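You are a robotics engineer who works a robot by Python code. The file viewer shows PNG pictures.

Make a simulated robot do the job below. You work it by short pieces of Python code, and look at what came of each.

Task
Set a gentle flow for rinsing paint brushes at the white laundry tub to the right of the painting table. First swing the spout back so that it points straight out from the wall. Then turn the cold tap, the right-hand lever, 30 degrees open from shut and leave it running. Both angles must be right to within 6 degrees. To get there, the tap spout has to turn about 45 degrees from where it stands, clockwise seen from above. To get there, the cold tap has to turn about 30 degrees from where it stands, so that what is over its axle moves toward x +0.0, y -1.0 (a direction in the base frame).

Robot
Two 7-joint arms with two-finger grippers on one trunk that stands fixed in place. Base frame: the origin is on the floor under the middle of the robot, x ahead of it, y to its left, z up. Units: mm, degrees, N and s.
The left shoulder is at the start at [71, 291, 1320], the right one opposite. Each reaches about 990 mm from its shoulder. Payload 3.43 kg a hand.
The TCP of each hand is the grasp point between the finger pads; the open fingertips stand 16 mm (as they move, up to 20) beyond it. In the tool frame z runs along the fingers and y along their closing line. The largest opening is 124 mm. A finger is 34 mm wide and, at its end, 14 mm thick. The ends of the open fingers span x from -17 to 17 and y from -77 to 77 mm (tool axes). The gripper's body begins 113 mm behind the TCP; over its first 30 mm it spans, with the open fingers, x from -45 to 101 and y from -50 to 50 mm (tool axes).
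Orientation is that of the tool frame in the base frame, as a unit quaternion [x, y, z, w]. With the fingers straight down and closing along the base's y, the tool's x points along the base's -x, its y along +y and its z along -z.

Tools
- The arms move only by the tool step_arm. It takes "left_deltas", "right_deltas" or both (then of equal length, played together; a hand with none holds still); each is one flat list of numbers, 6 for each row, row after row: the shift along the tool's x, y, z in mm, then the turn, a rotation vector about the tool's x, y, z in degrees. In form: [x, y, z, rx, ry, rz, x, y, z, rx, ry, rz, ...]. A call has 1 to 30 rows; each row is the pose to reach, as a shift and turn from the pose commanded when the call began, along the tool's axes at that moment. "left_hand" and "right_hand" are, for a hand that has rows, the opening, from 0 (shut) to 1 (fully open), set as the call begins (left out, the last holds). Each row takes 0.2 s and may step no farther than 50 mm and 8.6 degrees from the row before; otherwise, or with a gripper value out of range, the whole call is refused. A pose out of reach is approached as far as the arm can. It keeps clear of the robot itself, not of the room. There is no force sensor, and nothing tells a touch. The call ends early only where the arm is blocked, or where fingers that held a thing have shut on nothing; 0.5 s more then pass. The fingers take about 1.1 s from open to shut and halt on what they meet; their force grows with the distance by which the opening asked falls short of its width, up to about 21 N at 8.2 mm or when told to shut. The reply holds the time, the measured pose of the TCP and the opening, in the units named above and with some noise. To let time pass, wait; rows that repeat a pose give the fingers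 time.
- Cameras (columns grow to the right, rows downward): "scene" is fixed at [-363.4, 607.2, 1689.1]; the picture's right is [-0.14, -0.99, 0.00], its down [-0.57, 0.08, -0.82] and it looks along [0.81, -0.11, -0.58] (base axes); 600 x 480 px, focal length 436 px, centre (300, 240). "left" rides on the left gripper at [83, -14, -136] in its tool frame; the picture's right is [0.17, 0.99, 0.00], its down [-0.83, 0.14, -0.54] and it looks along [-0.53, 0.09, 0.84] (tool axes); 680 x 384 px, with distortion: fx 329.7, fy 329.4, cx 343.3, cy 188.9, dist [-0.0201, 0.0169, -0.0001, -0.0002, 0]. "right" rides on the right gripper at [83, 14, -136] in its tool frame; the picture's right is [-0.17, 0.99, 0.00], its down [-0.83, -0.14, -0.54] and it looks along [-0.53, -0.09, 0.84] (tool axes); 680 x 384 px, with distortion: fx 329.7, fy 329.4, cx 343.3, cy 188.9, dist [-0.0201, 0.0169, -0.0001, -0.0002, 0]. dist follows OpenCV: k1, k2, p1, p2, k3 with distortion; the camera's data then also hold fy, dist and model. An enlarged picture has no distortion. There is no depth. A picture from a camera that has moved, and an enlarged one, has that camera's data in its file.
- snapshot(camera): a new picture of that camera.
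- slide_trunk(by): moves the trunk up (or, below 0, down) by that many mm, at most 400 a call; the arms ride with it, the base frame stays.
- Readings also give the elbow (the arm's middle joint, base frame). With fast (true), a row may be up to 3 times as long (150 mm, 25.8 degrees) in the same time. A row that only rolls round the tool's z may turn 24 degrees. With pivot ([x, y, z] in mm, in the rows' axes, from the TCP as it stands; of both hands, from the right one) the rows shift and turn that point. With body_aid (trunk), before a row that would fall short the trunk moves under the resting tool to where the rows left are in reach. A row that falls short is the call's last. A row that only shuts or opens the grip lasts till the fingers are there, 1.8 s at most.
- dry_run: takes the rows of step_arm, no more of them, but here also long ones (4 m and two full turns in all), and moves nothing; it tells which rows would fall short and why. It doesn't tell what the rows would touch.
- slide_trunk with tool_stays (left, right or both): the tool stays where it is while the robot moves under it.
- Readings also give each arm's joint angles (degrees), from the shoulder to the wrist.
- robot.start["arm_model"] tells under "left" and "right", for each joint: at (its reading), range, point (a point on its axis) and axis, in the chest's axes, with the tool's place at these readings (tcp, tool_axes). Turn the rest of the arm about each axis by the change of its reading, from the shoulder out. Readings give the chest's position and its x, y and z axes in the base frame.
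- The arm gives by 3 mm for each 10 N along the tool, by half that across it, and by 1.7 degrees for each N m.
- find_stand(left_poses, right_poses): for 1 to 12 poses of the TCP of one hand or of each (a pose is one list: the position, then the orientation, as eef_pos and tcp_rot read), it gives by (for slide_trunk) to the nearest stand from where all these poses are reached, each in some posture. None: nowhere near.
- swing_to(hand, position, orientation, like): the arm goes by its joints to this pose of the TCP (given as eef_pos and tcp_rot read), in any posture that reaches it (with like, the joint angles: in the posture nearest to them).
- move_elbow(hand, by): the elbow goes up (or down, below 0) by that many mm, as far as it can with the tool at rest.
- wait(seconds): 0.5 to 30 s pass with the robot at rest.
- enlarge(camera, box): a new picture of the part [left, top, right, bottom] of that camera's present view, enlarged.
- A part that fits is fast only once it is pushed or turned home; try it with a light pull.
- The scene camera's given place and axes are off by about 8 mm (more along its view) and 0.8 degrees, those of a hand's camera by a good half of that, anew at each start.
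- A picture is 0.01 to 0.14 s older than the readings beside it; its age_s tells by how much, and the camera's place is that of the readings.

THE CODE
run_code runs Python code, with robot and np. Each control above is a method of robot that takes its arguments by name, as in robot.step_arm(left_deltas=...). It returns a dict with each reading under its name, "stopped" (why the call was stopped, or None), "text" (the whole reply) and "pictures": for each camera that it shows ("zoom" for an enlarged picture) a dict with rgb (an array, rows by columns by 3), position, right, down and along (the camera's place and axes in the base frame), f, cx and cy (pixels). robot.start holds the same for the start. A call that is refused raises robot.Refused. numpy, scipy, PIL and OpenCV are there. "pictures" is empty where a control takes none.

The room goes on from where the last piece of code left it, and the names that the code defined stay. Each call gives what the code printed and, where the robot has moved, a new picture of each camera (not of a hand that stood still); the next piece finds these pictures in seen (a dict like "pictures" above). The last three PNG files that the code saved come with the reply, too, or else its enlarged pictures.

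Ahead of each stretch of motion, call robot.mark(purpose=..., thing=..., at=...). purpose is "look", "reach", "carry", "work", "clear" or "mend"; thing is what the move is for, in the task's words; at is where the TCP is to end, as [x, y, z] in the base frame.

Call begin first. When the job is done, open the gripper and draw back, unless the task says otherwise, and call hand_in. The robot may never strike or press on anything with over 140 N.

Request:
begin()

```text
The code runs in /workdir/runs/start0.
time_s: 0.0
left_eef_pos: [448.5, 536.1, 1203.2]
left_tcp_rot: [-0.001, 1.0, -0.001, 0.0]
left_gripper_width: 124.0
left_joint angles: [8.5, 125.8, 21.9, 106.5, -80.5, 32.9, 121.6]
left_elbow: [167.0, 596.8, 1537.3]
right_eef_pos: [353.5, 29.8, 1331.5]
right_tcp_rot: [0.001, 1.0, 0.001, 0.001]
right_gripper_width: 123.6
right_joint angles: [169.6, 0.7, -90.1, 99.3, -78.2, 53.2, -165.5]
right_elbow: [300.4, -263.9, 1632.4]
trunk travel left (down, up): [-475.0, 116.0]
chest position: [52.1, -0.5, 1329.5]
chest axes: [[0.9034, 0.0, -0.4288], [0.0, 1.0, 0.0], [0.4288, 0.0, 0.9034]]
at 0 s; pictures: scene, right, left
```

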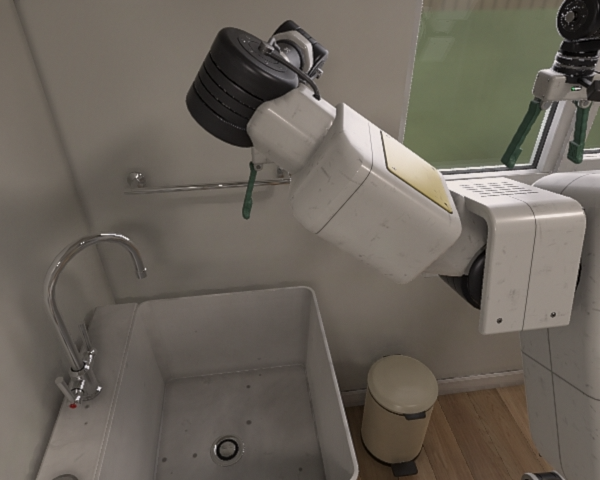

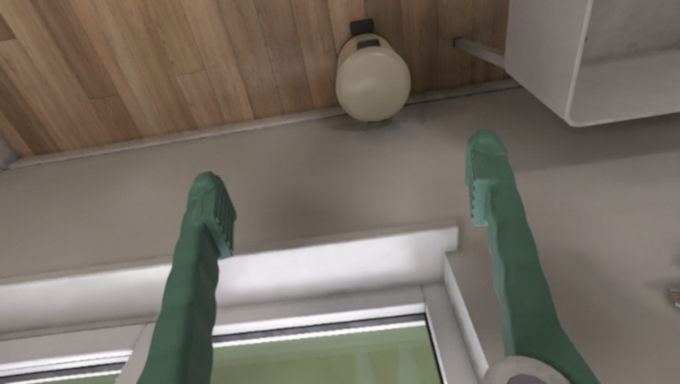

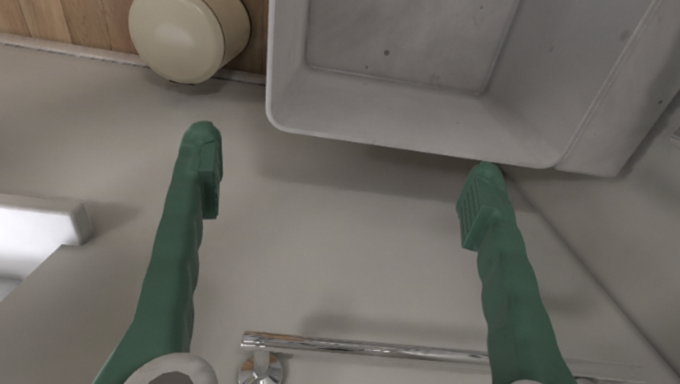

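```python
from PIL import Image
import json
s=robot.start
print(s.keys())
print(s['text'])
print(s['arm_model'])
for k,p in s['pictures'].items():
    print(k,{a:b for a,b in p.items() if a!='rgb'})
z=robot.enlarge(camera='scene',box=[10,210,210,430])
print(z['text'])
print({a:b for a,b in z['pictures']['zoom'].items() if a!='rgb'}, z['pictures']['zoom']['rgb'].shape)
z2=robot.enlarge(camera='scene',box=[35,330,135,420])
```

```text
dict_keys(['stopped', 'text', 'time_s', 'left_eef_pos', 'left_tcp_rot', 'left_gripper_width', 'left_joint angles', 'left_elbow', 'right_eef_pos', 'right_tcp_rot', 'right_gripper_width', 'right_joint angles', 'right_elbow', 'trunk travel left (down, up)', 'chest position', 'chest axes', 'pictures', 'arm_model'])
time_s: 0.0
left_eef_pos: [448.5, 536.1, 1203.2]
left_tcp_rot: [-0.001, 1.0, -0.001, 0.0]
left_gripper_width: 124.0
left_joint angles: [8.5, 125.8, 21.9, 106.5, -80.5, 32.9, 121.6]
left_elbow: [167.0, 596.8, 1537.3]
right_eef_pos: [353.5, 29.8, 1331.5]
right_tcp_rot: [0.001, 1.0, 0.001, 0.001]
right_gripper_width: 123.6
right_joint angles: [169.6, 0.7, -90.1, 99.3, -78.2, 53.2, -165.5]
right_elbow: [300.4, -263.9, 1632.4]
trunk travel left (down, up): [-475.0, 116.0]
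chest position: [52.1, -0.5, 1329.5]
chest axes: [[0.9034, 0.0, -0.4288], [0.0, 1.0, 0.0], [0.4288, 0.0, 0.9034]]
{'left': {'at': [8.54, 125.81, 21.93, 106.51, -80.47, 32.88, 121.59], 'range': [[-66.0, 170.0], [-23.0, 147.0], [-147.0, 147.0], [2.0, 144.0], [-84.0, 84.0], [-115.0, 115.0], [-172.0, 172.0]], 'point': [[20.0, 216.0, 0.0], [20.0, 291.0, 0.0], [10.0, 384.6, 66.8], [14.6, 596.0, 236.7], [256.6, 498.0, 328.6], [306.1, 535.1, 277.5], [329.7, 535.1, 227.8]], 'axis': [[0.0, -1.0, 0.0], [0.9889, 0.0, 0.1485], [0.0869, -0.811, -0.5786], [0.4811, 0.5428, -0.6884], [-0.1646, -0.7154, -0.679], [-0.7695, 0.5238, -0.3653], [-0.4289, 0.0, 0.9034]], 'slides': [False, False, False, False, False, False, False], 'tcp': [411.2, 535.1, 56.1], 'tool_axes': [[-0.9034, -0.0001, -0.4289], [-0.0001, 1.0, 0.0], [0.4289, 0.0, -0.9034]]}, 'right': {'at': [169.6, 0.69, -90.11, 99.34, -78.17, 53.24, -165.47], 'range': [[-66.0, 170.0], [-23.0, 147.0], [-147.0, 147.0], [2.0, 144.0], [-84.0, 84.0], [-115.0, 115.0], [-172.0, 172.0]], 'point': [[20.0, -216.1, 0.0], [20.0, -291.0, 0.0], [40.8, -292.4, 113.5], [89.6, -263.5, 378.8], [88.4, 13.2, 369.2], [165.3, 29.3, 352.6], [188.9, 29.2, 302.9]], 'axis': [[0.0, -1.0, 0.0], [0.9836, 0.0, -0.1806], [0.1806, -0.012, 0.9835], [-0.9836, 0.0019, 0.1806], [0.1788, 0.1505, 0.9723], [-0.2263, 0.968, -0.1082], [0.4297, -0.0005, -0.903]], 'slides': [False, False, False, False, False, False, False], 'tcp': [270.5, 29.2, 131.4], 'tool_axes': [[-0.903, 0.0, -0.4297], [0.0002, 1.0, -0.0004], [0.4297, -0.0005, -0.903]]}}
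scene {'position': array([-363.4,  607.2, 1689.1]), 'right': array([-0.1387, -0.9903,  0.    ]), 'down': array([-0.5731,  0.0803, -0.8156]), 'along': array([ 0.8077, -0.1132, -0.5787]), 'f': 436.3, 'cx': 300.0, 'cy': 240.0, 'age_s': 0.033}
right {'position': array([ 270.3,   42.3, 1467. ]), 'right': array([1.653e-01, 9.863e-01, 3.000e-04]), 'down': array([ 0.8304, -0.1393,  0.5395]), 'along': array([ 0.5321, -0.0889, -0.842 ]), 'f': 329.7, 'cx': 343.3, 'cy': 188.9, 'fy': 329.4, 'dist': array([-0.0201,  0.0169, -0.0001, -0.0002,  0.    ]), 'model': 'radial', 'age_s': 0.037}
left {'position': array([ 364.2,  521.7, 1339.6]), 'right': array([-0.1644,  0.9864,  0.002 ]), 'down': array([0.8299, 0.1373, 0.5408]), 'along': array([ 0.5332,  0.0906, -0.8412]), 'f': 329.7, 'cx': 343.3, 'cy': 188.9, 'fy': 329.4, 'dist': array([-0.0201,  0.0169, -0.0001, -0.0002,  0.    ]), 'model': 'radial', 'age_s': 0.033}
2.18 times; it has an f, cx and cy of its own
{'position': array([-363.4,  607.2, 1689.1]), 'right': array([-0.1387, -0.9903,  0.    ]), 'down': array([-0.5731,  0.0803, -0.8156]), 'along': array([ 0.8077, -0.1132, -0.5787]), 'f': 951.9, 'cx': 654.5, 'cy': 65.5, 'age_s': 0.033} (480, 600, 3)
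at 0 s; pictures: 002_zoom.png, 003_zoom.png
```

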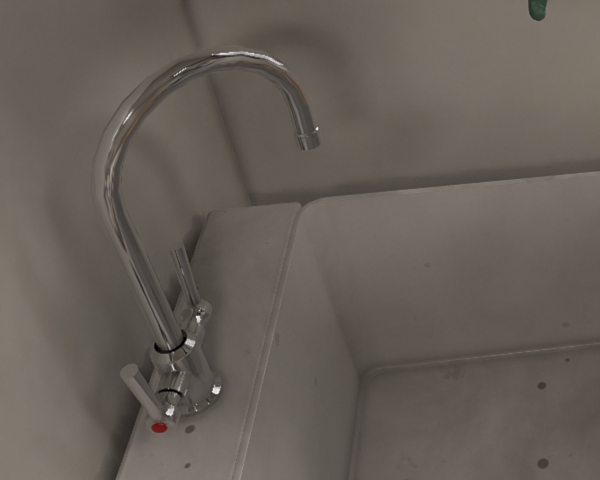

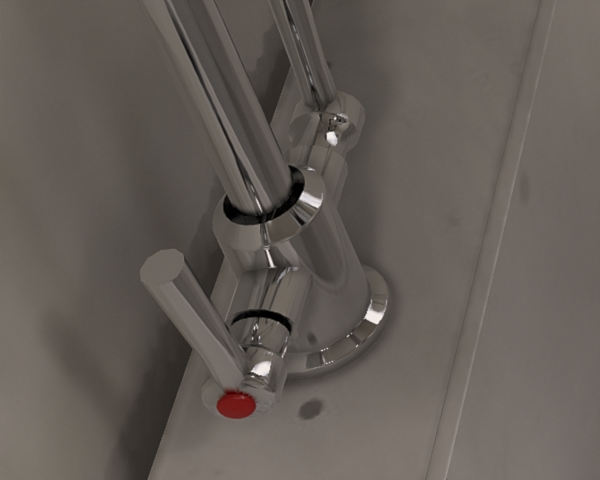

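```python
import cv2
from scipy.spatial.transform import Rotation as Rot
np.set_printoptions(precision=3,suppress=True)
def ray(p,u,v):
    x=(u-p['cx'])/p['f']; y=(v-p['cy'])/p.get('fy',p['f'])
    if 'dist' in p:
        K=np.array([[p['f'],0,p['cx']],[0,p['fy'],p['cy']],[0,0,1]])
        x,y=cv2.undistortPoints(np.array([[[u,v]]],float),K,np.array(p['dist'])).ravel()
    d=np.array(p['along'])+x*np.array(p['right'])+y*np.array(p['down'])
    return np.array(p['position']),d/np.linalg.norm(d)
def proj(p,X):
    X=np.atleast_2d(X)-np.array(p['position'])
    z=X@np.array(p['along']); x=X@np.array(p['right'])/z; y=X@np.array(p['down'])/z
    if 'dist' in p:
        k1,k2,p1,p2,k3=p['dist']; r2=x*x+y*y; f=1+k1*r2+k2*r2*r2+k3*r2**3
        x,y=x*f+2*p1*x*y+p2*(r2+2*x*x), y*f+p1*(r2+2*y*y)+2*p2*x*y
    return np.stack([p['cx']+p['f']*x,p['cy']+p.get('fy',p['f'])*y],1)
def tri(*rs):
    A=np.zeros((3,3));b=np.zeros(3)
    for o,d in rs:
        M=np.eye(3)-np.outer(d,d);A+=M;b+=M@o
    X=np.linalg.solve(A,b)
    return X,[float(np.linalg.norm(np.cross(X-o,d))) for o,d in rs]
def onz(r,z):
    o,d=r;return o+d*(z-o[2])/d[2]
S0=s['pictures']['scene'];L0=s['pictures']['left'];R0=s['pictures']['right']
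print(tri(ray(S0,311,288),ray(L0,271,126),ray(R0,570,124)))
print(tri(ray(S0,97,306),ray(L0,617,176)))
za=robot.enlarge(camera='scene',box=[70,240,350,464])['pictures']['zoom']
zb=robot.enlarge(camera='left',box=[240,0,680,240])['pictures']['zoom']
```

```text
(array([579.548, 443.975, 845.749]), [5.299136805487138, 1.999793458852227, 6.357012251846794])
(array([ 568.937, 1033.958,  855.26 ]), [0.5065983989911049, 0.5065983989914086])
at 0 s; pictures: 004_zoom.png, 005_zoom.png
```

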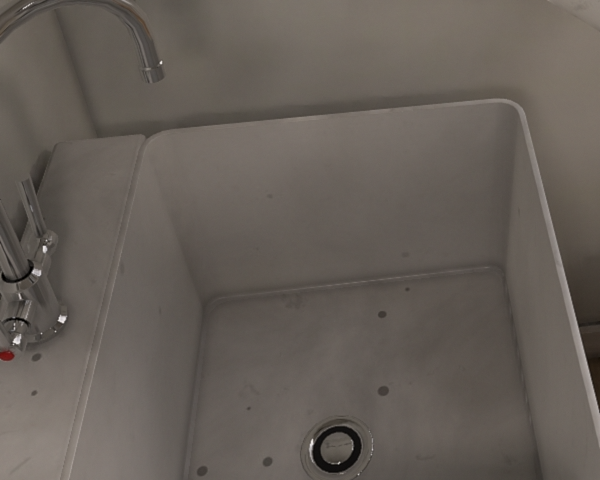

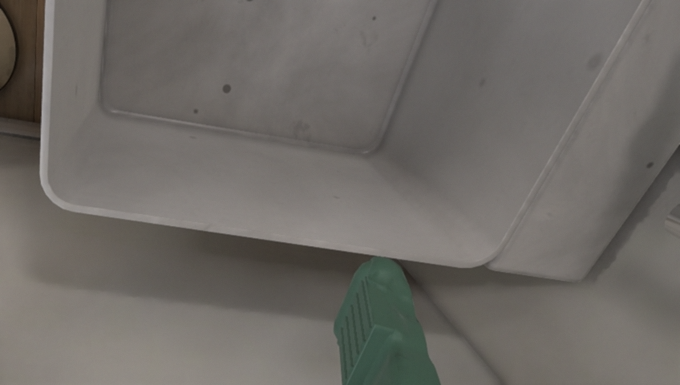

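```python
Z1=z['pictures']['zoom'];Z2=z2['pictures']['zoom']
print('deck front corner',tri(ray(za,146,137),ray(zb,487,266)))
print('deck back corner',tri(ray(za,57,143),ray(zb,582,280)))
for zz in (850,):
    print('flange',onz(ray(Z2,318,312),zz))
    print('seam',onz(ray(za,144,140),zz),onz(ray(za,66,478),zz),onz(ray(S0,98,478),zz))
    print('back edge',onz(ray(za,56,145),zz),onz(ray(S0,36,478),zz))
    print('front edge',onz(ray(za,524,115),zz),onz(ray(za,598,425),zz))
    print('side edge',onz(ray(za,170,130),zz),onz(ray(za,500,98),zz))
    print('L seam',onz(ray(zb,500,250),zz),onz(ray(zb,648,0),zz))
    print('L side',onz(ray(zb,70,211),zz),onz(ray(zb,470,268),zz))
    print('L front',onz(ray(zb,40,170),zz),onz(ray(zb,44,0),zz))
B=onz(ray(Z2,318,312),852)
def on_vline(r,B):
    o,d=r
    t=((B[:2]-o[:2])@d[:2])/(d[:2]@d[:2]);X=o+t*d
    return X
print('collar',on_vline(ray(Z2,264,192),B))
print('stem',on_vline(ray(Z1,108,200),B))
def onplane(r,P,n):
    o,d=r;n=np.array(n,float);return o+d*((P-o)@n)/(d@n)
print('hot cap',onplane(ray(Z2,236,404),B,[0,1,0]))
print('hot tip',onplane(ray(Z2,162,267),B,[0,1,0]))
print('cold tip',onplane(ray(Z1,177,251),B,[0,1,0]))
print('cold root',onplane(ray(Z2,322,105),B,[0,1,0]))
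for uv in [(108,200),(108,160),(135,103),(180,70),(235,58),(280,72),(300,105),(309,145)]:
    print(uv,onplane(ray(Z1,*uv),B,[1,1,0]))
```

```text
deck front corner (array([576.308, 929.494, 842.285]), [0.3937338580116376, 0.39373385801126537])
deck back corner (array([ 572.121, 1037.26 ,  850.141]), [0.28164243469098144, 0.28164243469142314])
flange [302.84  993.783 850.   ]
seam [562.87  928.551 850.   ] [123.707 927.479 850.   ] [ 95.079 926.161 850.   ]
back edge [ 569.028 1037.989  850.   ] [ 111.236 1041.521  850.   ]
front edge [541.893 438.811 850.   ] [106.388 441.032 850.   ]
side edge [577.301 898.171 850.   ] [579.77  465.323 850.   ]
L seam [552.126 926.56  850.   ] [316.015 926.649 850.   ]
L side [582.939 465.233 850.   ] [578.163 905.45  850.   ]
L front [544.519 433.083 850.   ] [398.618 430.793 850.   ]
collar [301.323 992.738 929.644]
stem [ 301.677  992.126 1116.739]
hot cap [226.908 992.861 896.928]
hot tip [224.544 992.861 983.406]
cold tip [376.209 992.861 976.497]
cold root [367.243 992.861 905.356]
(108, 200) [ 301.874  992.24  1116.57 ]
(108, 160) [ 310.776  983.337 1153.558]
(135, 103) [ 336.803  957.31  1192.241]
(180, 70) [ 368.191  925.923 1201.538]
(235, 58) [ 403.602  890.511 1186.506]
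(280, 72) [ 430.692  863.421 1148.573]
(300, 105) [ 438.435  855.678 1101.288]
(309, 145) [ 437.017  857.096 1050.077]
at 0 s; pictures: none, as the robot has not moved
```

```python
print('wall foot R',onz(ray(R0,200,128),0),onz(ray(R0,460,87),0),'L',onz(ray(L0,50,41),0),'S',onz(ray(S0,480,390),0))
print('rail mount',tri(ray(S0,284,172),ray(L0,262,375)))
# rail: along y
for uv in [(300,343),(480,357)]:
    o,d=ray(L0,*uv);o2,d2=ray(S0,200,187)
    A=np.array([[d[0],-d2[0]],[d[2],-d2[2]]]);t=np.linalg.solve(A,(o2-o)[[0,2]]);print('rail',o+t[0]*d)
    Xr=o+t[0]*d
print('rail end',onplane(ray(S0,124,191),Xr,[1,0,0]))
print('corner',onplane(ray(S0,75,175),np.array([690,0,0]),[1,0,0]),onplane(ray(L0,600,280),np.array([690,0,0]),[1,0,0]))
def frame(yaw,pitch):
    # yaw: heading of fingers, ccw from +y ; pitch: down from level
    c,sn=np.cos(np.radians(pitch)),np.sin(np.radians(pitch))
    M=np.array([[0,sn,c],[1,0,0],[0,c,-sn]]).T
    return Rot.from_euler('z',yaw,degrees=True)*Rot.from_matrix(M)
B=np.array([302.,993,850])
def spout_pose(yaw,ang,back=0,pitch=None):
    d=np.array([np.sin(np.radians(yaw)),-np.cos(np.radians(yaw)),0])
    P=B+d*(95+95*np.cos(np.radians(ang)));P[2]=1108+95*np.sin(np.radians(ang))
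    R=frame(yaw,ang if pitch is None else pitch)
    return P-back*R.apply([0,0,1]),R
def rows_from(P0,R0,poses):
    out=[]
    for P,R in poses:
        out+=list(R0.inv().apply(P-P0))+list((R0.inv()*R).as_rotvec(degrees=True))
    return [float(a) for a in out]
P0=np.array(s['left_eef_pos']);Q0=Rot.from_quat(s['left_tcp_rot'])
AX=np.array([372.,993,897])
def lever_pose(a,yaw=25,pitch=45,h=62,back=0):
    R=frame(yaw,pitch);P=AX+[0,0,h]-back*R.apply([0,0,1])
    T=Rot.from_euler('x',a,degrees=True)
    return AX+T.apply(P-AX),T*R
for ang in (45,55,65):
    poses=[spout_pose(45,ang,90),spout_pose(45,ang),spout_pose(22,ang),spout_pose(0,ang),spout_pose(0,ang,60),lever_pose(0,back=230),lever_pose(0,back=80),lever_pose(0),lever_pose(15),lever_pose(30),lever_pose(30,back=100)]
    print(ang,robot.dry_run(left_deltas=rows_from(P0,Q0,poses))['text'])
for P,R in poses: print(P)
```

```text
wall foot R [ 746.697 -725.576    0.   ] [754.278 485.287   0.   ] L [ 741.811 -527.554    0.   ] S [ 724.741 -364.36     0.   ]
rail mount (array([ 977.739,  475.758, 1021.792]), [3.846777883565631, 3.8467778835656525])
rail [ 728.525  531.374 1113.026]
rail [ 693.837  733.603 1131.327]
rail end [ 693.837  923.069 1134.171]
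corner [ 690.    1028.223 1189.824] [690.    984.072 986.259]
45 left hand would fall short: row 1, 2 (row 1: joint 2, 5 at its end (1 is at the shoulder); short by 150.0 mm and 32.0 degrees; another posture of the arm reaches the last pose; with body_aid the robot looks for a place from which the rows are in reach)
55 left hand would fall short: row 1 (row 1: joint 2, 5 at its end (1 is at the shoulder); short by 103.0 mm and 18.0 degrees; another posture of the arm reaches the last pose; with body_aid the robot looks for a place from which the rows are in reach)
65 every row is in reach
[ 424.46   870.54  1275.667]
[ 397.565  897.435 1194.099]
[ 352.628  867.692 1194.099]
[ 302.     857.851 1194.099]
[ 302.     832.494 1248.478]
[ 440.732  845.603 1121.635]
[ 395.907  941.731 1015.569]
[372. 993. 959.]
[372.    976.953 956.887]
[372.    962.    950.694]
[401.884 871.145 979.888]
at 0 s; pictures: scene
```

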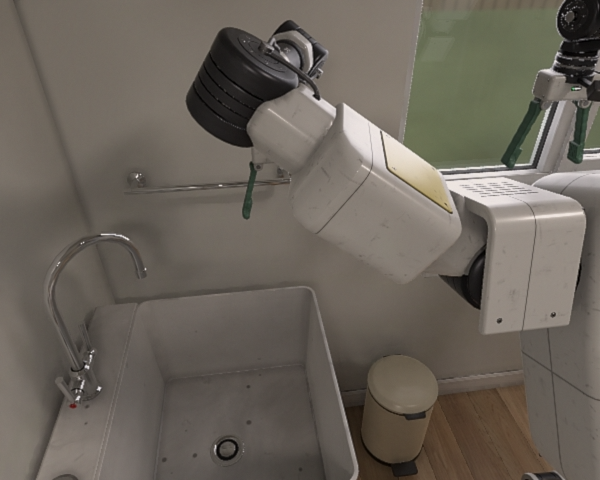

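```python
from scipy.spatial.transform import Slerp
cur=[P0.copy(),Q0]
def ease(n):
    t=np.arange(1,n+1)/n
    return 0.5*t+0.5*(3*t*t-2*t**3)
def line(a,b,step=36,astep=6,nmin=2):
    (Pa,Ra),(Pb,Rb)=a,b
    n=max(nmin,int(np.ceil(max(np.linalg.norm(Pb-Pa)/step,np.degrees((Ra.inv()*Rb).magnitude())/astep))))
    sl=Slerp([0,1],Rot.concatenate([Ra,Rb]))
    return [(Pa+(Pb-Pa)*t,sl(min(t,1))) for t in ease(n)]
def go(poses,hand=None,**kw):
    global last
    a=dict(left_deltas=rows_from(cur[0],cur[1],poses),**kw)
    if hand is not None:a['left_hand']=hand
    r=robot.step_arm(**a);last=r
    cur[0],cur[1]=poses[-1]
    Pm=np.array(r['left_eef_pos']);Rm=Rot.from_quat(r['left_tcp_rot'])
    print(r['text']);print('stopped',r['stopped'],'err',Pm-cur[0],(Rm*cur[1].inv()).as_rotvec(degrees=True))
    return r
pre=spout_pose(45,60,85,pitch=70)
path=line(cur,pre)
t=robot.dry_run(left_deltas=rows_from(cur[0],cur[1],path))['text'];print(t,pre[0])
if 'every row' in t:
    robot.mark(purpose='reach',thing='tap spout',at=[float(a) for a in spout_pose(45,60,0,70)[0]])
    r=go(path,hand=0.6)
```

```text
every row is in reach [ 423.32   871.68  1270.146]
time_s: 2.6
left_eef_pos: [424.9, 871.2, 1269.6]
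left_tcp_rot: [0.379, 0.909, 0.068, -0.162]
left_gripper_width: 74.2
left_joint angles: [-23.1, 145.2, -36.7, 41.2, -53.4, 75.2, 34.0]
left_elbow: [316.0, 525.8, 1504.0]
right_eef_pos: [353.3, 29.4, 1331.7]
right_tcp_rot: [0.001, 1.0, 0.001, 0.001]
right_gripper_width: 123.6
right_joint angles: [169.7, 0.7, -90.1, 99.3, -78.2, 53.3, -165.5]
right_elbow: [300.4, -263.9, 1632.4]
left joints allow a turn about the tool's z of: [210.0, -160.0]
trunk travel left (down, up): [-475.0, 116.0]
chest position: [51.9, -0.9, 1329.2]
chest axes: [[0.9033, 0.0001, -0.429], [0.0, 1.0, 0.0004], [0.429, -0.0003, 0.9033]]
stopped None err [ 1.58  -0.48  -0.546] [ 0.196  0.129 -0.275]
at 3 s; pictures: scene, left
```

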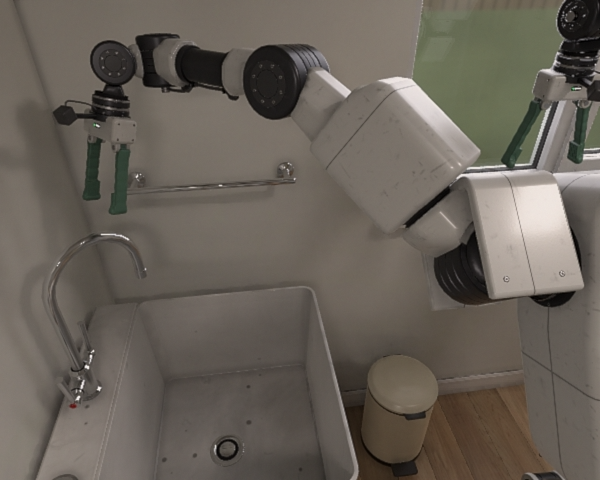

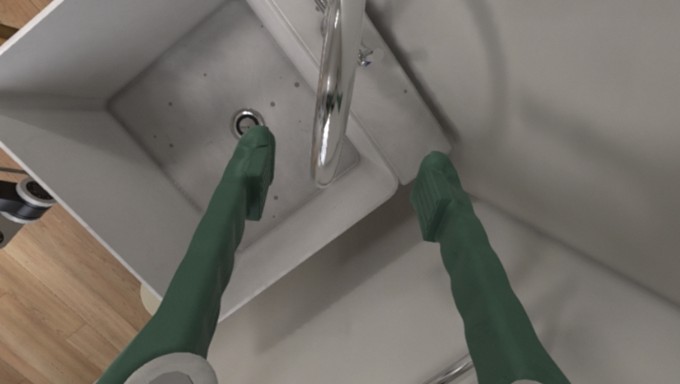

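```python
L1=seen['left'];S1=seen['scene']
print({a:b for a,b in L1.items() if a!='rgb'})
def spout_pts(B,yaw,r=95,zc=1108,zo=1048):
    d=np.array([np.sin(np.radians(yaw)),-np.cos(np.radians(yaw)),0])
    pts=[[B[0],B[1],zz] for zz in np.linspace(B[2],zc,20)]
    for a in np.linspace(np.pi,0,40):
        P=B+d*(r+r*np.cos(a));pts.append([P[0],P[1],zc+r*np.sin(a)])
    P=B+d*2*r
    pts+=[[P[0],P[1],zz] for zz in np.linspace(zc,zo,8)]
    return np.array(pts)
def overlay(p,curves,name,k=1):
    im=cv2.resize(np.ascontiguousarray(p['rgb']).astype(np.uint8),None,fx=k,fy=k,interpolation=cv2.INTER_CUBIC)
    for c in curves:
        uv=proj(p,c)*k
        cv2.polylines(im,[np.round(uv*16).astype(np.int32)],False,(255,0,0),1,cv2.LINE_AA,4)
    Image.fromarray(im).save(name)
zc_=robot.enlarge(camera='left',box=[170,0,510,200])['pictures']['zoom']
zd=robot.enlarge(camera='left',box=[280,0,420,80])['pictures']['zoom']
cv=[spout_pts(B,45),np.array([AX+[-140,0,80],AX+[-140,0,0],AX,AX+[0,0,80]]),np.array([[100,927,850],[576,927,850],[576,1038,850],[100,1038,850]])]
overlay(zc_,cv,'a.png',2);overlay(zd,cv,'b.png',2);overlay(Z1,cv,'c.png',2)
```

```text
{'position': array([ 391.6,  884. , 1427.9]), 'right': array([0.591, 0.805, 0.056]), 'down': array([ 0.779, -0.587,  0.22 ]), 'along': array([ 0.21 , -0.087, -0.974]), 'f': 329.7, 'cx': 343.3, 'cy': 188.9, 'fy': 329.4, 'dist': array([-0.02 ,  0.017, -0.   , -0.   ,  0.   ]), 'model': 'radial', 'age_s': 0.023}
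at 3 s; pictures: a.png, b.png, c.png
```

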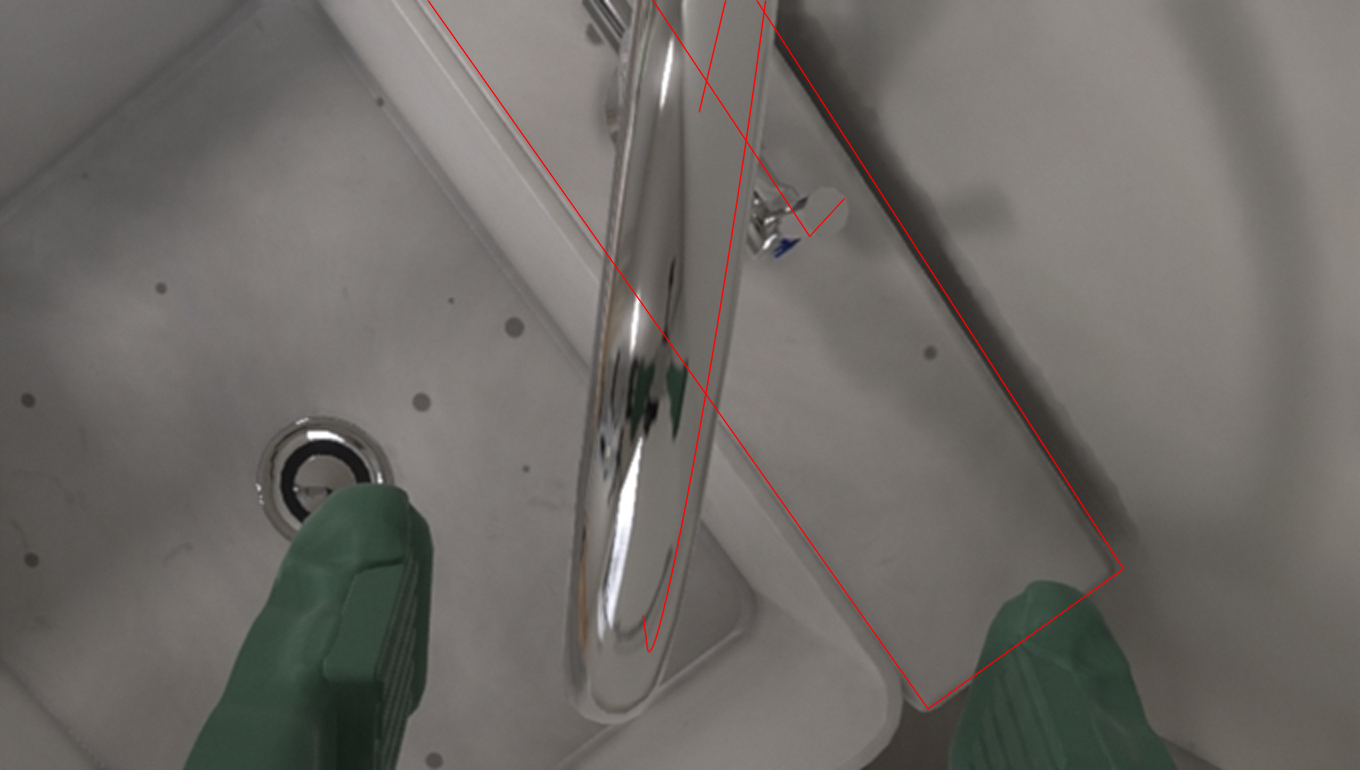

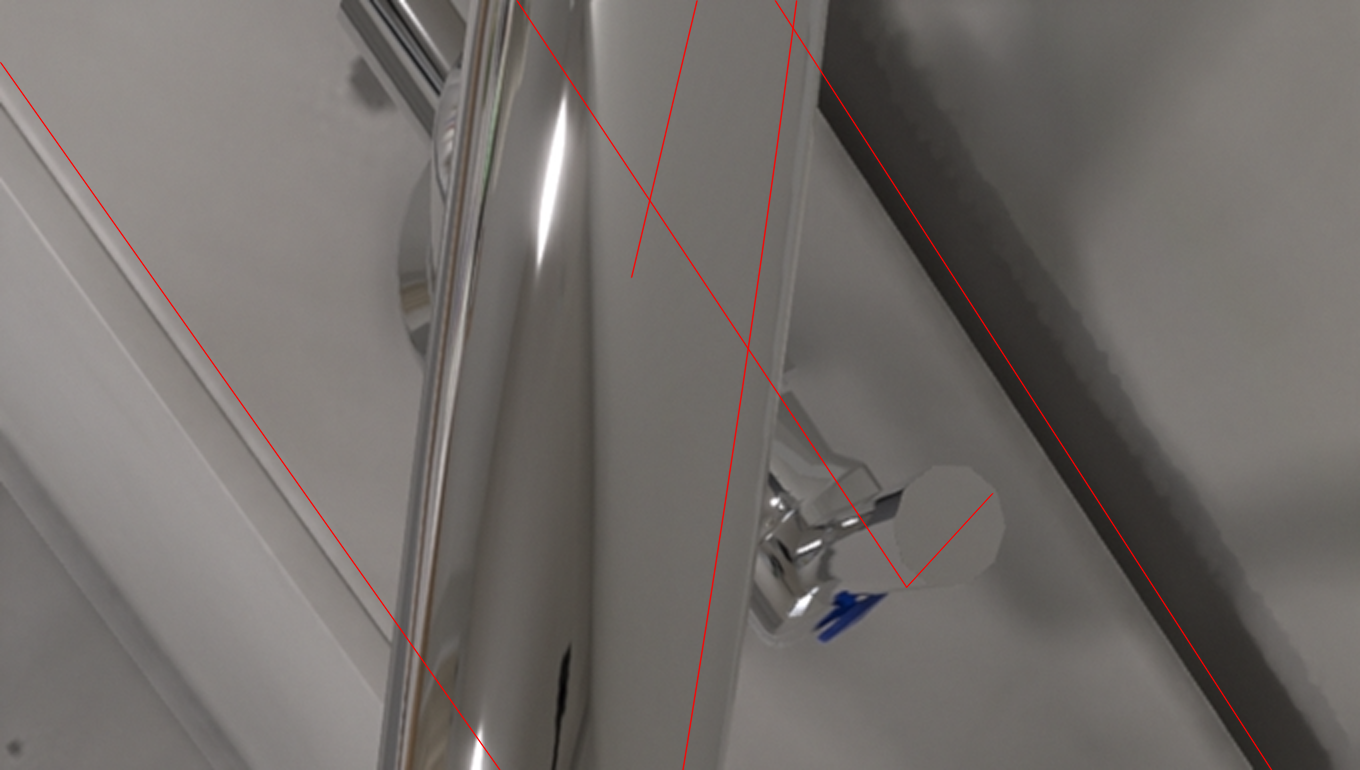

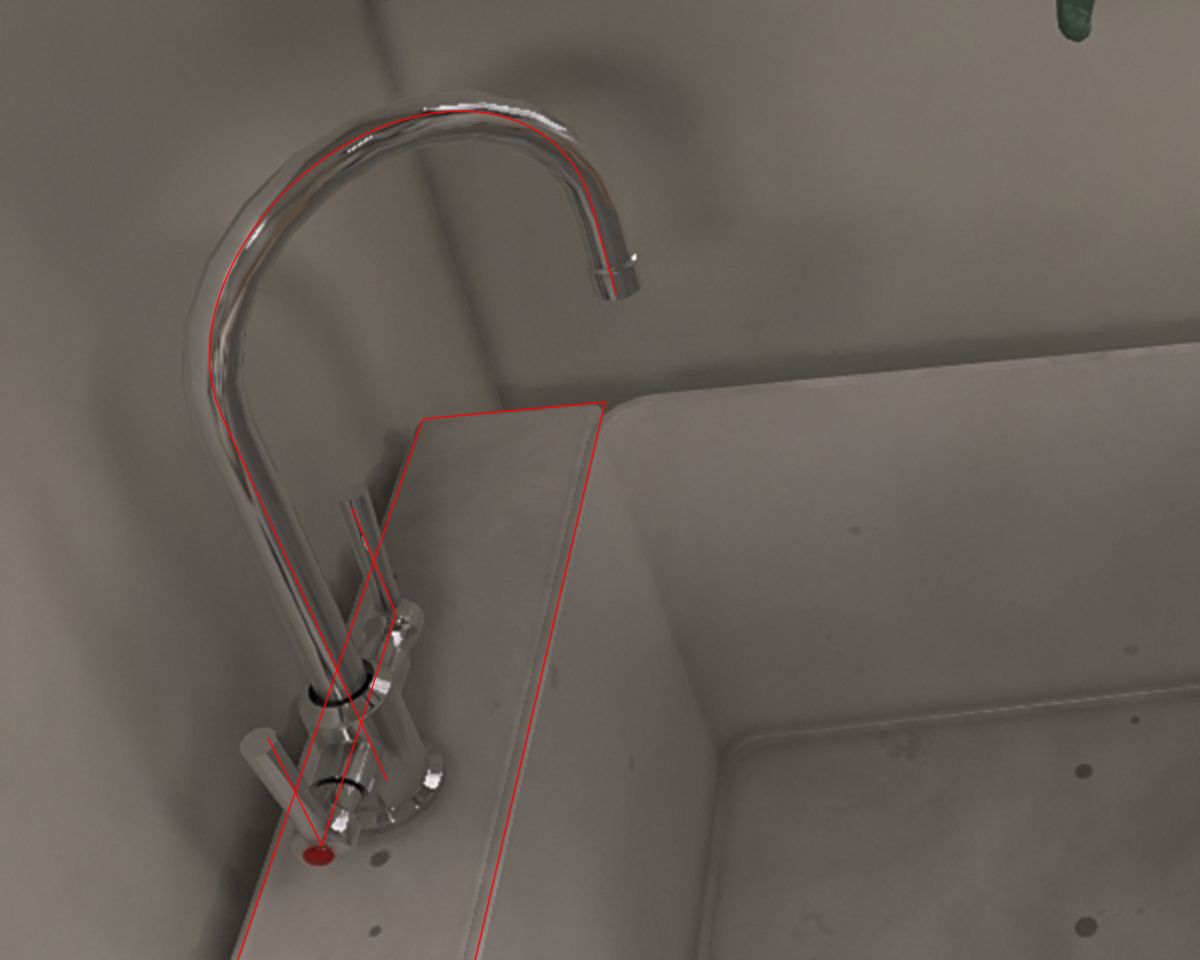

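```python
ze=robot.enlarge(camera='scene',box=[150,352,310,480])['pictures']['zoom']
zf=robot.enlarge(camera='scene',box=[60,290,160,370])['pictures']['zoom']
zg=robot.enlarge(camera='scene',box=[55,140,155,220])['pictures']['zoom']
P1=np.array(last['left_eef_pos']);Q1=Rot.from_quat(last['left_tcp_rot'])
def fing(P,Q,w):
    out=[]
    for sg in (1,-1):
        out.append(P+Q.apply([[0,sg*w/2,-60],[0,sg*w/2,18],[0,sg*(w/2+14),18],[0,sg*(w/2+14),-60]]))
    return out
overlay(ze,[],'a.png',2);overlay(zf,[],'b.png',2);overlay(zg,fing(P1,Q1,74.2),'c.png',2)
for uv in [(382,314),(408,289),(383,391),(267,462),(202,471),(249,408),(337,449)]:print('S',uv,onz(ray(za,*uv),550))
for uv in [(226,89),(195,111),(250,0),(374,18)]:print('L0',uv,onz(ray(zb,*uv),550))
for uv in [(514,327),(421,402),(451,300),(526,469),(161,288),(28,400),(31,560),(434,761),(325,485)]:print('L1',uv,onz(ray(zc_,uv[0]/2,uv[1]/2),550))
```

```text
S (382, 314) [480.498 648.938 550.   ]
S (408, 289) [518.374 609.33  550.   ]
S (383, 391) [360.229 652.769 550.   ]
S (267, 462) [284.042 799.538 550.   ]
S (202, 471) [283.655 878.155 550.   ]
S (249, 408) [360.274 826.817 550.   ]
S (337, 449) [288.773 713.437 550.   ]
L0 (226, 89) [488.846 641.921 550.   ]
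L0 (195, 111) [526.499 603.472 550.   ]
L0 (250, 0) [374.334 647.463 550.   ]
L0 (374, 18) [367.078 819.846 550.   ]
L1 (514, 327) [290.51  872.002 550.   ]
L1 (421, 402) [291.945 792.487 550.   ]
L1 (451, 300) [252.913 849.173 550.   ]
L1 (526, 469) [367.883 821.678 550.   ]
L1 (161, 288) [137.631 702.878 550.   ]
L1 (28, 400) [140.021 587.032 550.   ]
L1 (31, 560) [218.46  517.195 550.   ]
L1 (434, 761) [489.815 644.112 550.   ]
L1 (325, 485) [296.292 706.578 550.   ]
at 3 s; pictures: a.png, b.png, c.png
```

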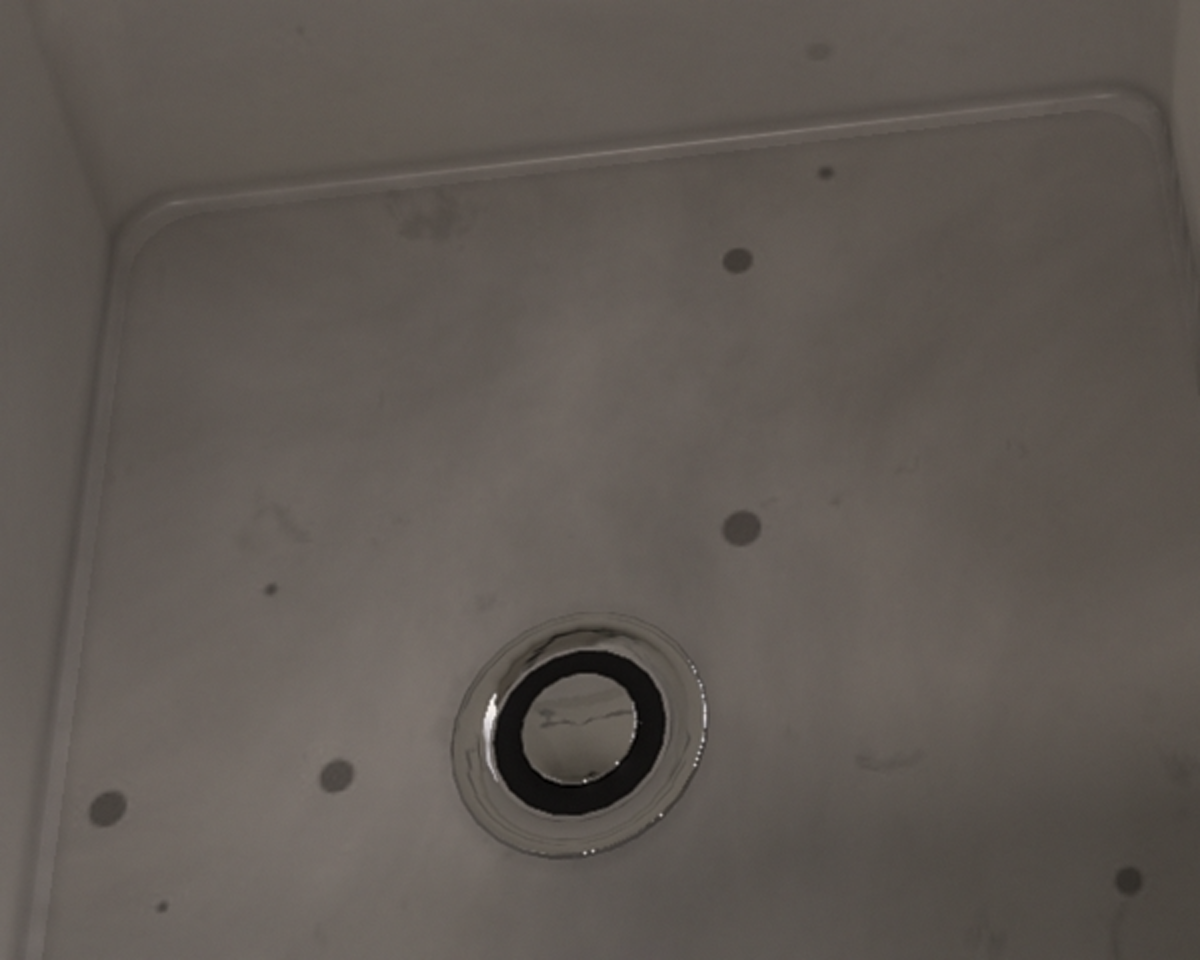

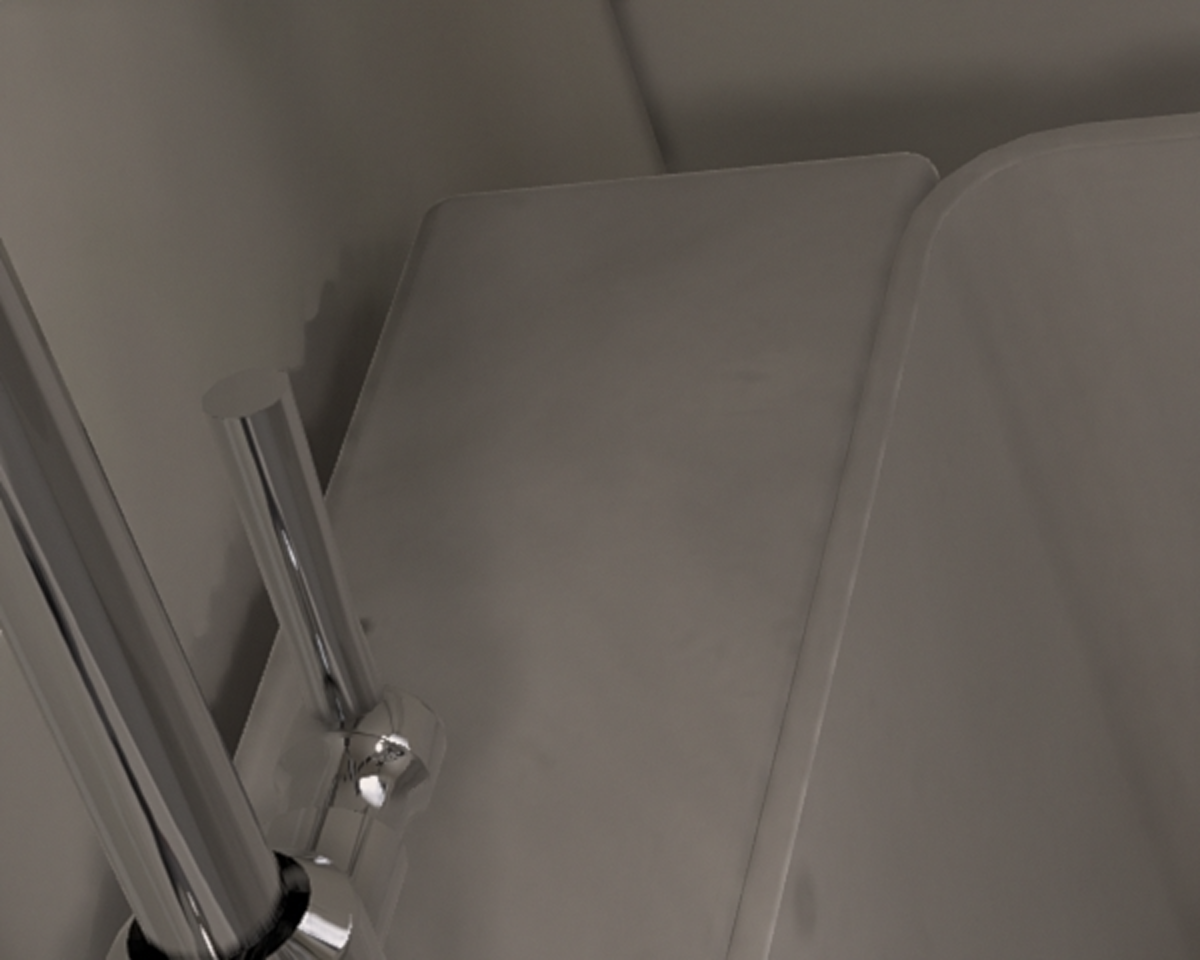

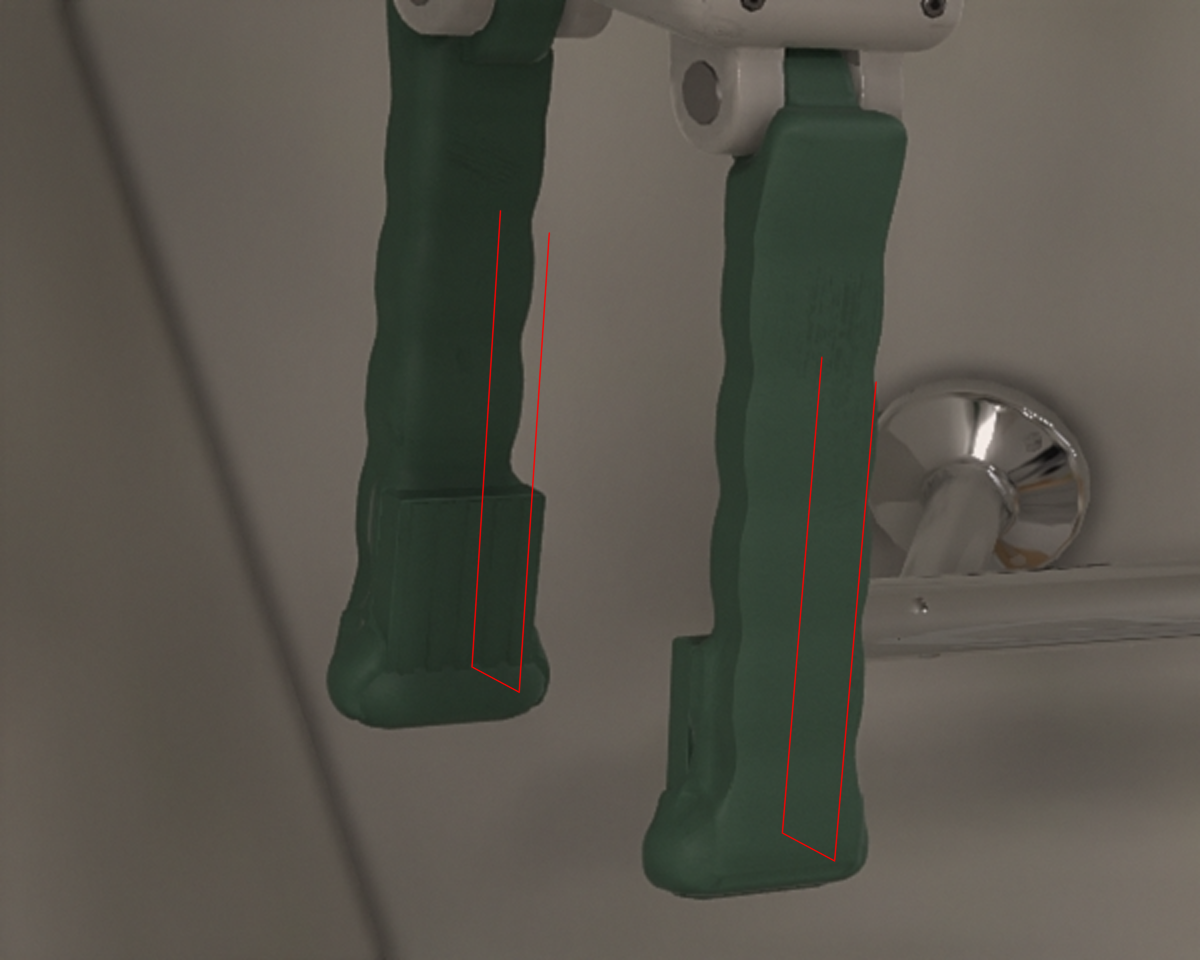

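```python
from scipy.optimize import least_squares
def corr(p,c):
    M=np.array([p['right'],p['down'],p['along']]).T
    M2=M@Rot.from_rotvec(c[3:],degrees=True).as_matrix()
    q=dict(p);q['position']=np.array(p['position'])+M@c[:3]
    q['right'],q['down'],q['along']=M2.T
    return q
H=lambda u,v:(u/2,v/2)
obs={ # name: [(cam,pic,uv,sigma in base px)]
'd1':[('s',ze,H(737,260),.3),('l',zb,(226.3,89),.6),('l',zc_,H(434,761),.6)],
'd2':[('s',ze,H(826,173),.3),('l',zb,(195.5,111),.6)],
'd3':[('s',ze,H(270,590),.3),('l',zb,(374,18),.6),('l',zc_,H(526,469),.6)],
'd4':[('s',ze,H(337,775),.3),('l',zc_,H(421,402),.6)],
'd5':[('s',ze,H(108,808),.3),('l',zc_,H(514,327),.6)],
'd6':[('s',ze,H(162,907),.3),('l',zc_,H(451,300),.6)],
'd7':[('s',ze,H(1128,880),.3),('l',zc_,H(31,560),.6)],
'k1':[('s',zf,H(365,625),.3),('l',zb,(650,165),.6),('l',zc_,H(930,352),.6)],
'k2':[('s',Z2,(311,409),.3),('l',zd,H(372,82),.8)],
'ctip':[('s',zf,H(246,393),.3),('l',zd,H(949,526),.5)],
}
known=[('s',zg,H(438,683),P1+Q1.apply([0,44,12]),1.),('s',zg,H(756,850),P1+Q1.apply([0,-44,12]),1.)]
def bundle():
    names=list(obs)
    X0=np.concatenate([tri(*[ray(p,*uv) for c,p,uv,sg in obs[n]])[0] for n in names])
    def f(x):
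        C={'s':x[:6],'l':x[6:12]};r=list(x[:6]/[5,5,8,.5,.5,.5])+list(x[6:12]/[2.5,2.5,4,.3,.3,.3])
        for i,n in enumerate(names):
            for c,p,uv,sg in obs[n]:
                k=p['f']/(436.3 if c=='s' else 329.7)
                r+=list((proj(corr(p,C[c]),x[12+3*i:15+3*i])[0]-uv)/k/sg)
        for c,p,uv,X,sg in known:
            k=p['f']/(436.3 if c=='s' else 329.7)
            r+=list((proj(corr(p,C[c]),X)[0]-uv)/k/sg)
        zz={n:x[14+3*i] for i,n in enumerate(names)}
        r.append((zz['k1']-zz['k2'])/.5)
        return np.array(r)
    o=least_squares(f,np.r_[np.zeros(12),X0])
    print('cost',o.cost,o.x[:6],o.x[6:12])
    pts={n:o.x[12+3*i:15+3*i] for i,n in enumerate(names)}
    for n in names:print(n,pts[n])
    return o.x[:6],o.x[6:12],pts
cs,cl,pts=bundle()
zdk=pts['k1'][2]
print('flange',onz(ray(corr(Z2,cs),318,312),zdk+2))
Bn=onz(ray(corr(Z2,cs),318,312),zdk+2)
print('hot tip',onz(ray(corr(Z2,cs),162,267),pts['ctip'][2]))
print('hot cap',onplane(ray(corr(Z2,cs),236,404),Bn,[0,1,0]))
print('cold cap',onplane(ray(corr(zd,cl),*H(850,615)),Bn,[0,1,0]))
so=[(Z1,uv) for uv in [(170,340),(138,270),(108,200),(108,160),(135,103),(180,70),(235,58),(280,72),(300,105),(309,145)]]
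lo=[(zc_,H(*uv)) for uv in [(706,5),(682,200),(655,400),(627,600)]]
def dist_poly(uv,poly):
    a=poly[:-1];b=poly[1:];d=b-a;t=np.clip(((uv-a)*d).sum(1)/((d*d).sum(1)+1e-9),0,1)
    return np.linalg.norm(a+d*t[:,None]-uv,axis=1).min()
def f(x):
    c=spout_pts(np.array([x[0],x[1],zdk]),x[2],x[3],x[4],x[4]-70)
    return [dist_poly(np.array(uv),proj(corr(p,cs),c)) for p,uv in so]+[dist_poly(np.array(uv),proj(corr(p,cl),c[30:58]))/2 for p,uv in lo]+list((x[:2]-Bn[:2])/2)
o=least_squares(f,[Bn[0],Bn[1],45,95,1110]);print(o.x,o.fun)
sp=o.x
c=[spout_pts(np.array([sp[0],sp[1],zdk]),sp[2],sp[3],sp[4],sp[4]-60)]
overlay(corr(zc_,cl),c,'a.png',1);overlay(corr(Z1,cs),c,'b.png',1)
```

```text
cost 5.57698624943926 [ 6.883 -3.103  8.25   0.25  -0.14  -0.   ] [-0.463  1.149  1.154 -0.098  0.01   0.279]
d1 [491.122 643.564 553.487]
d2 [528.363 605.037 554.331]
d3 [370.612 821.269 552.933]
d4 [294.732 792.367 554.601]
d5 [293.714 871.268 554.664]
d6 [256.146 849.007 554.387]
d7 [219.976 520.11  554.21 ]
k1 [ 443.835 1012.85   862.25 ]
k2 [257.523 973.704 862.194]
ctip [374.979 980.521 995.5  ]
flange [302.782 981.663 864.25 ]
hot tip [224.882 980.333 995.5  ]
hot cap [229.515 981.663 907.874]
cold cap [372.639 981.663 899.134]
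[ 301.296  981.395   44.953   94.975 1114.768] [ 0.121  0.266  0.258  0.58   1.951  0.111  1.769  0.668  1.056  0.769
  0.764  0.217  0.126  0.75  -0.743 -0.134]
at 3 s; pictures: a.png, b.png
```

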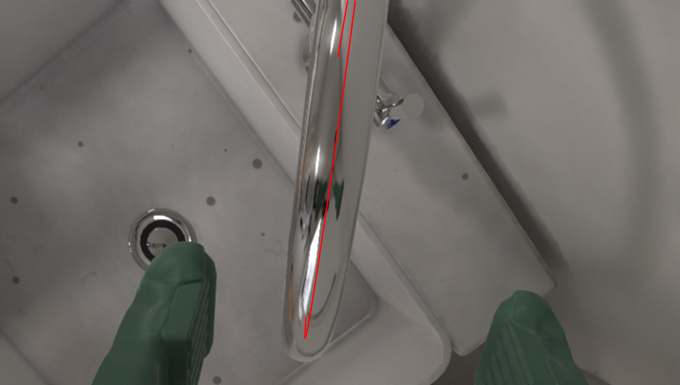

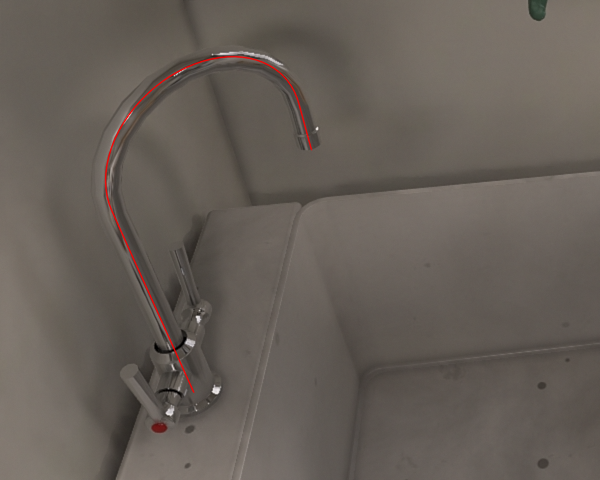

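```python
B=np.array([301.,981.2,862])
def spout_pose(yaw,ang=60,back=0,pitch=70):
    d=np.array([np.sin(np.radians(yaw)),-np.cos(np.radians(yaw)),0])
    P=B+d*(95+95*np.cos(np.radians(ang)));P[2]=1115+95*np.sin(np.radians(ang))
    R=frame(yaw,pitch)
    return P-back*R.apply([0,0,1]),R
g=spout_pose(45,back=-2)
path=line(cur,g,step=22)
swing=[spout_pose(45*(1-t),back=-2) for t in ease(12)]
t=robot.dry_run(left_deltas=rows_from(cur[0],cur[1],path+swing))['text'];print(t)
if 'every row' in t:
    robot.mark(purpose='reach',thing='tap spout',at=[float(a) for a in g[0]])
    r=go(path)
    L2=r['pictures'].get('left')
    r=go([g],hand=0.0)
```

```text
every row is in reach
time_s: 3.8
left_eef_pos: [403.9, 878.2, 1195.3]
left_tcp_rot: [0.378, 0.909, 0.068, -0.163]
left_gripper_width: 74.2
left_joint angles: [-19.0, 139.7, -26.3, 51.8, -56.2, 57.8, 36.4]
left_elbow: [288.5, 554.6, 1503.0]
right_eef_pos: [353.4, 30.0, 1331.6]
right_tcp_rot: [0.001, 1.0, 0.001, 0.0]
right_gripper_width: 123.6
right_joint angles: [169.6, 0.7, -90.1, 99.3, -78.2, 53.3, -165.5]
right_elbow: [295.3, -264.8, 1633.7]
left joints allow a turn about the tool's z of: [240.0, -160.0]
trunk travel left (down, up): [-475.0, 116.0]
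chest position: [52.0, -0.3, 1329.2]
chest axes: [[0.9032, -0.0001, -0.4291], [0.0001, 1.0, -0.0002], [0.4291, 0.0001, 0.9032]]
stopped None err [ 2.621 -2.721 -0.093] [ 0.258  0.225 -0.163]
time_s: 4.7
left_eef_pos: [404.0, 877.8, 1195.6]
left_tcp_rot: [0.378, 0.909, 0.068, -0.163]
left_gripper_width: 20.5
left_joint angles: [-18.9, 139.7, -26.3, 52.0, -56.2, 57.7, 36.4]
left_elbow: [290.7, 549.6, 1506.1]
right_eef_pos: [353.5, 29.7, 1331.5]
right_tcp_rot: [0.001, 1.0, 0.001, 0.001]
right_gripper_width: 123.6
right_joint angles: [169.7, 0.7, -90.1, 99.3, -78.2, 53.3, -165.5]
right_elbow: [295.8, -261.8, 1633.0]
left joints allow a turn about the tool's z of: [240.0, -160.0]
trunk travel left (down, up): [-475.0, 116.0]
chest position: [52.2, -0.5, 1329.2]
chest axes: [[0.9032, 0.0, -0.4292], [0.0, 1.0, 0.0], [0.4292, 0.0, 0.9032]]
stopped None err [ 2.721 -3.121  0.207] [ 0.258  0.225 -0.163]
at 5 s; pictures: scene, left
```

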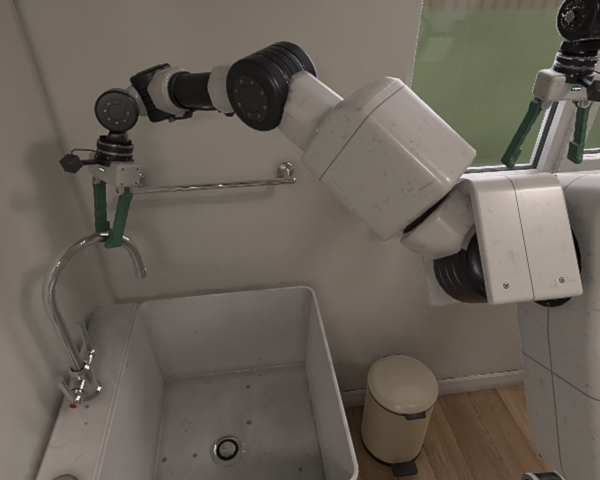

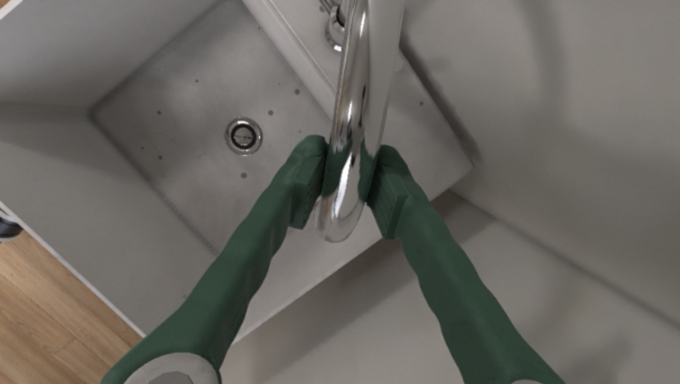

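```python
L3=seen['left']
def about(pose,C,axis,a):
    T=Rot.from_euler(axis,a,degrees=True)
    return C+T.apply(pose[0]-C),T*pose[1]
swing=[about((g[0]+t*np.array([1.5,-1.5,0]),g[1]),B,'z',-45*t) for t in ease(12)]
robot.mark(purpose='work',thing='tap spout',at=[float(a) for a in swing[-1][0]])
r=go(swing)
Pm=np.array(r['left_eef_pos']);print('yaw by hand',np.degrees(np.arctan2(Pm[0]-B[0],B[1]-Pm[1])))
zh=robot.enlarge(camera='scene',box=[10,210,210,430])['pictures']['zoom']
c=[spout_pts(B,0,95,1115,1055)]
overlay(corr(zh,cs),c,'a.png',2)
L4=robot.snapshot(camera='left')['pictures']['left']
overlay(corr(L4,cl),c,'b.png',2)
```

```text
time_s: 7.5
left_eef_pos: [301.7, 838.7, 1191.7]
left_tcp_rot: [0.698, 0.694, 0.124, -0.123]
left_gripper_width: 16.0
left_joint angles: [29.7, 135.9, -38.6, 96.0, -53.7, 22.1, 1.6]
left_elbow: [76.0, 572.2, 1583.5]
right_eef_pos: [353.5, 31.8, 1332.2]
right_tcp_rot: [0.001, 1.0, 0.0, 0.0]
right_gripper_width: 123.6
right_joint angles: [169.5, 0.7, -90.1, 99.4, -78.1, 53.2, -165.4]
right_elbow: [294.1, -264.1, 1636.0]
left joints allow a turn about the tool's z of: [180.0, -180.0]
trunk travel left (down, up): [-475.0, 116.0]
chest position: [52.2, 1.5, 1328.8]
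chest axes: [[0.9035, -0.0005, -0.4287], [0.0, 1.0, -0.0012], [0.4287, 0.0011, 0.9035]]
stopped None err [ 0.7    1.437 -3.693] [ 0.124 -0.024 -0.333]
yaw by hand 0.2814506881598822
at 8 s; pictures: scene, left, a.png, b.png
```

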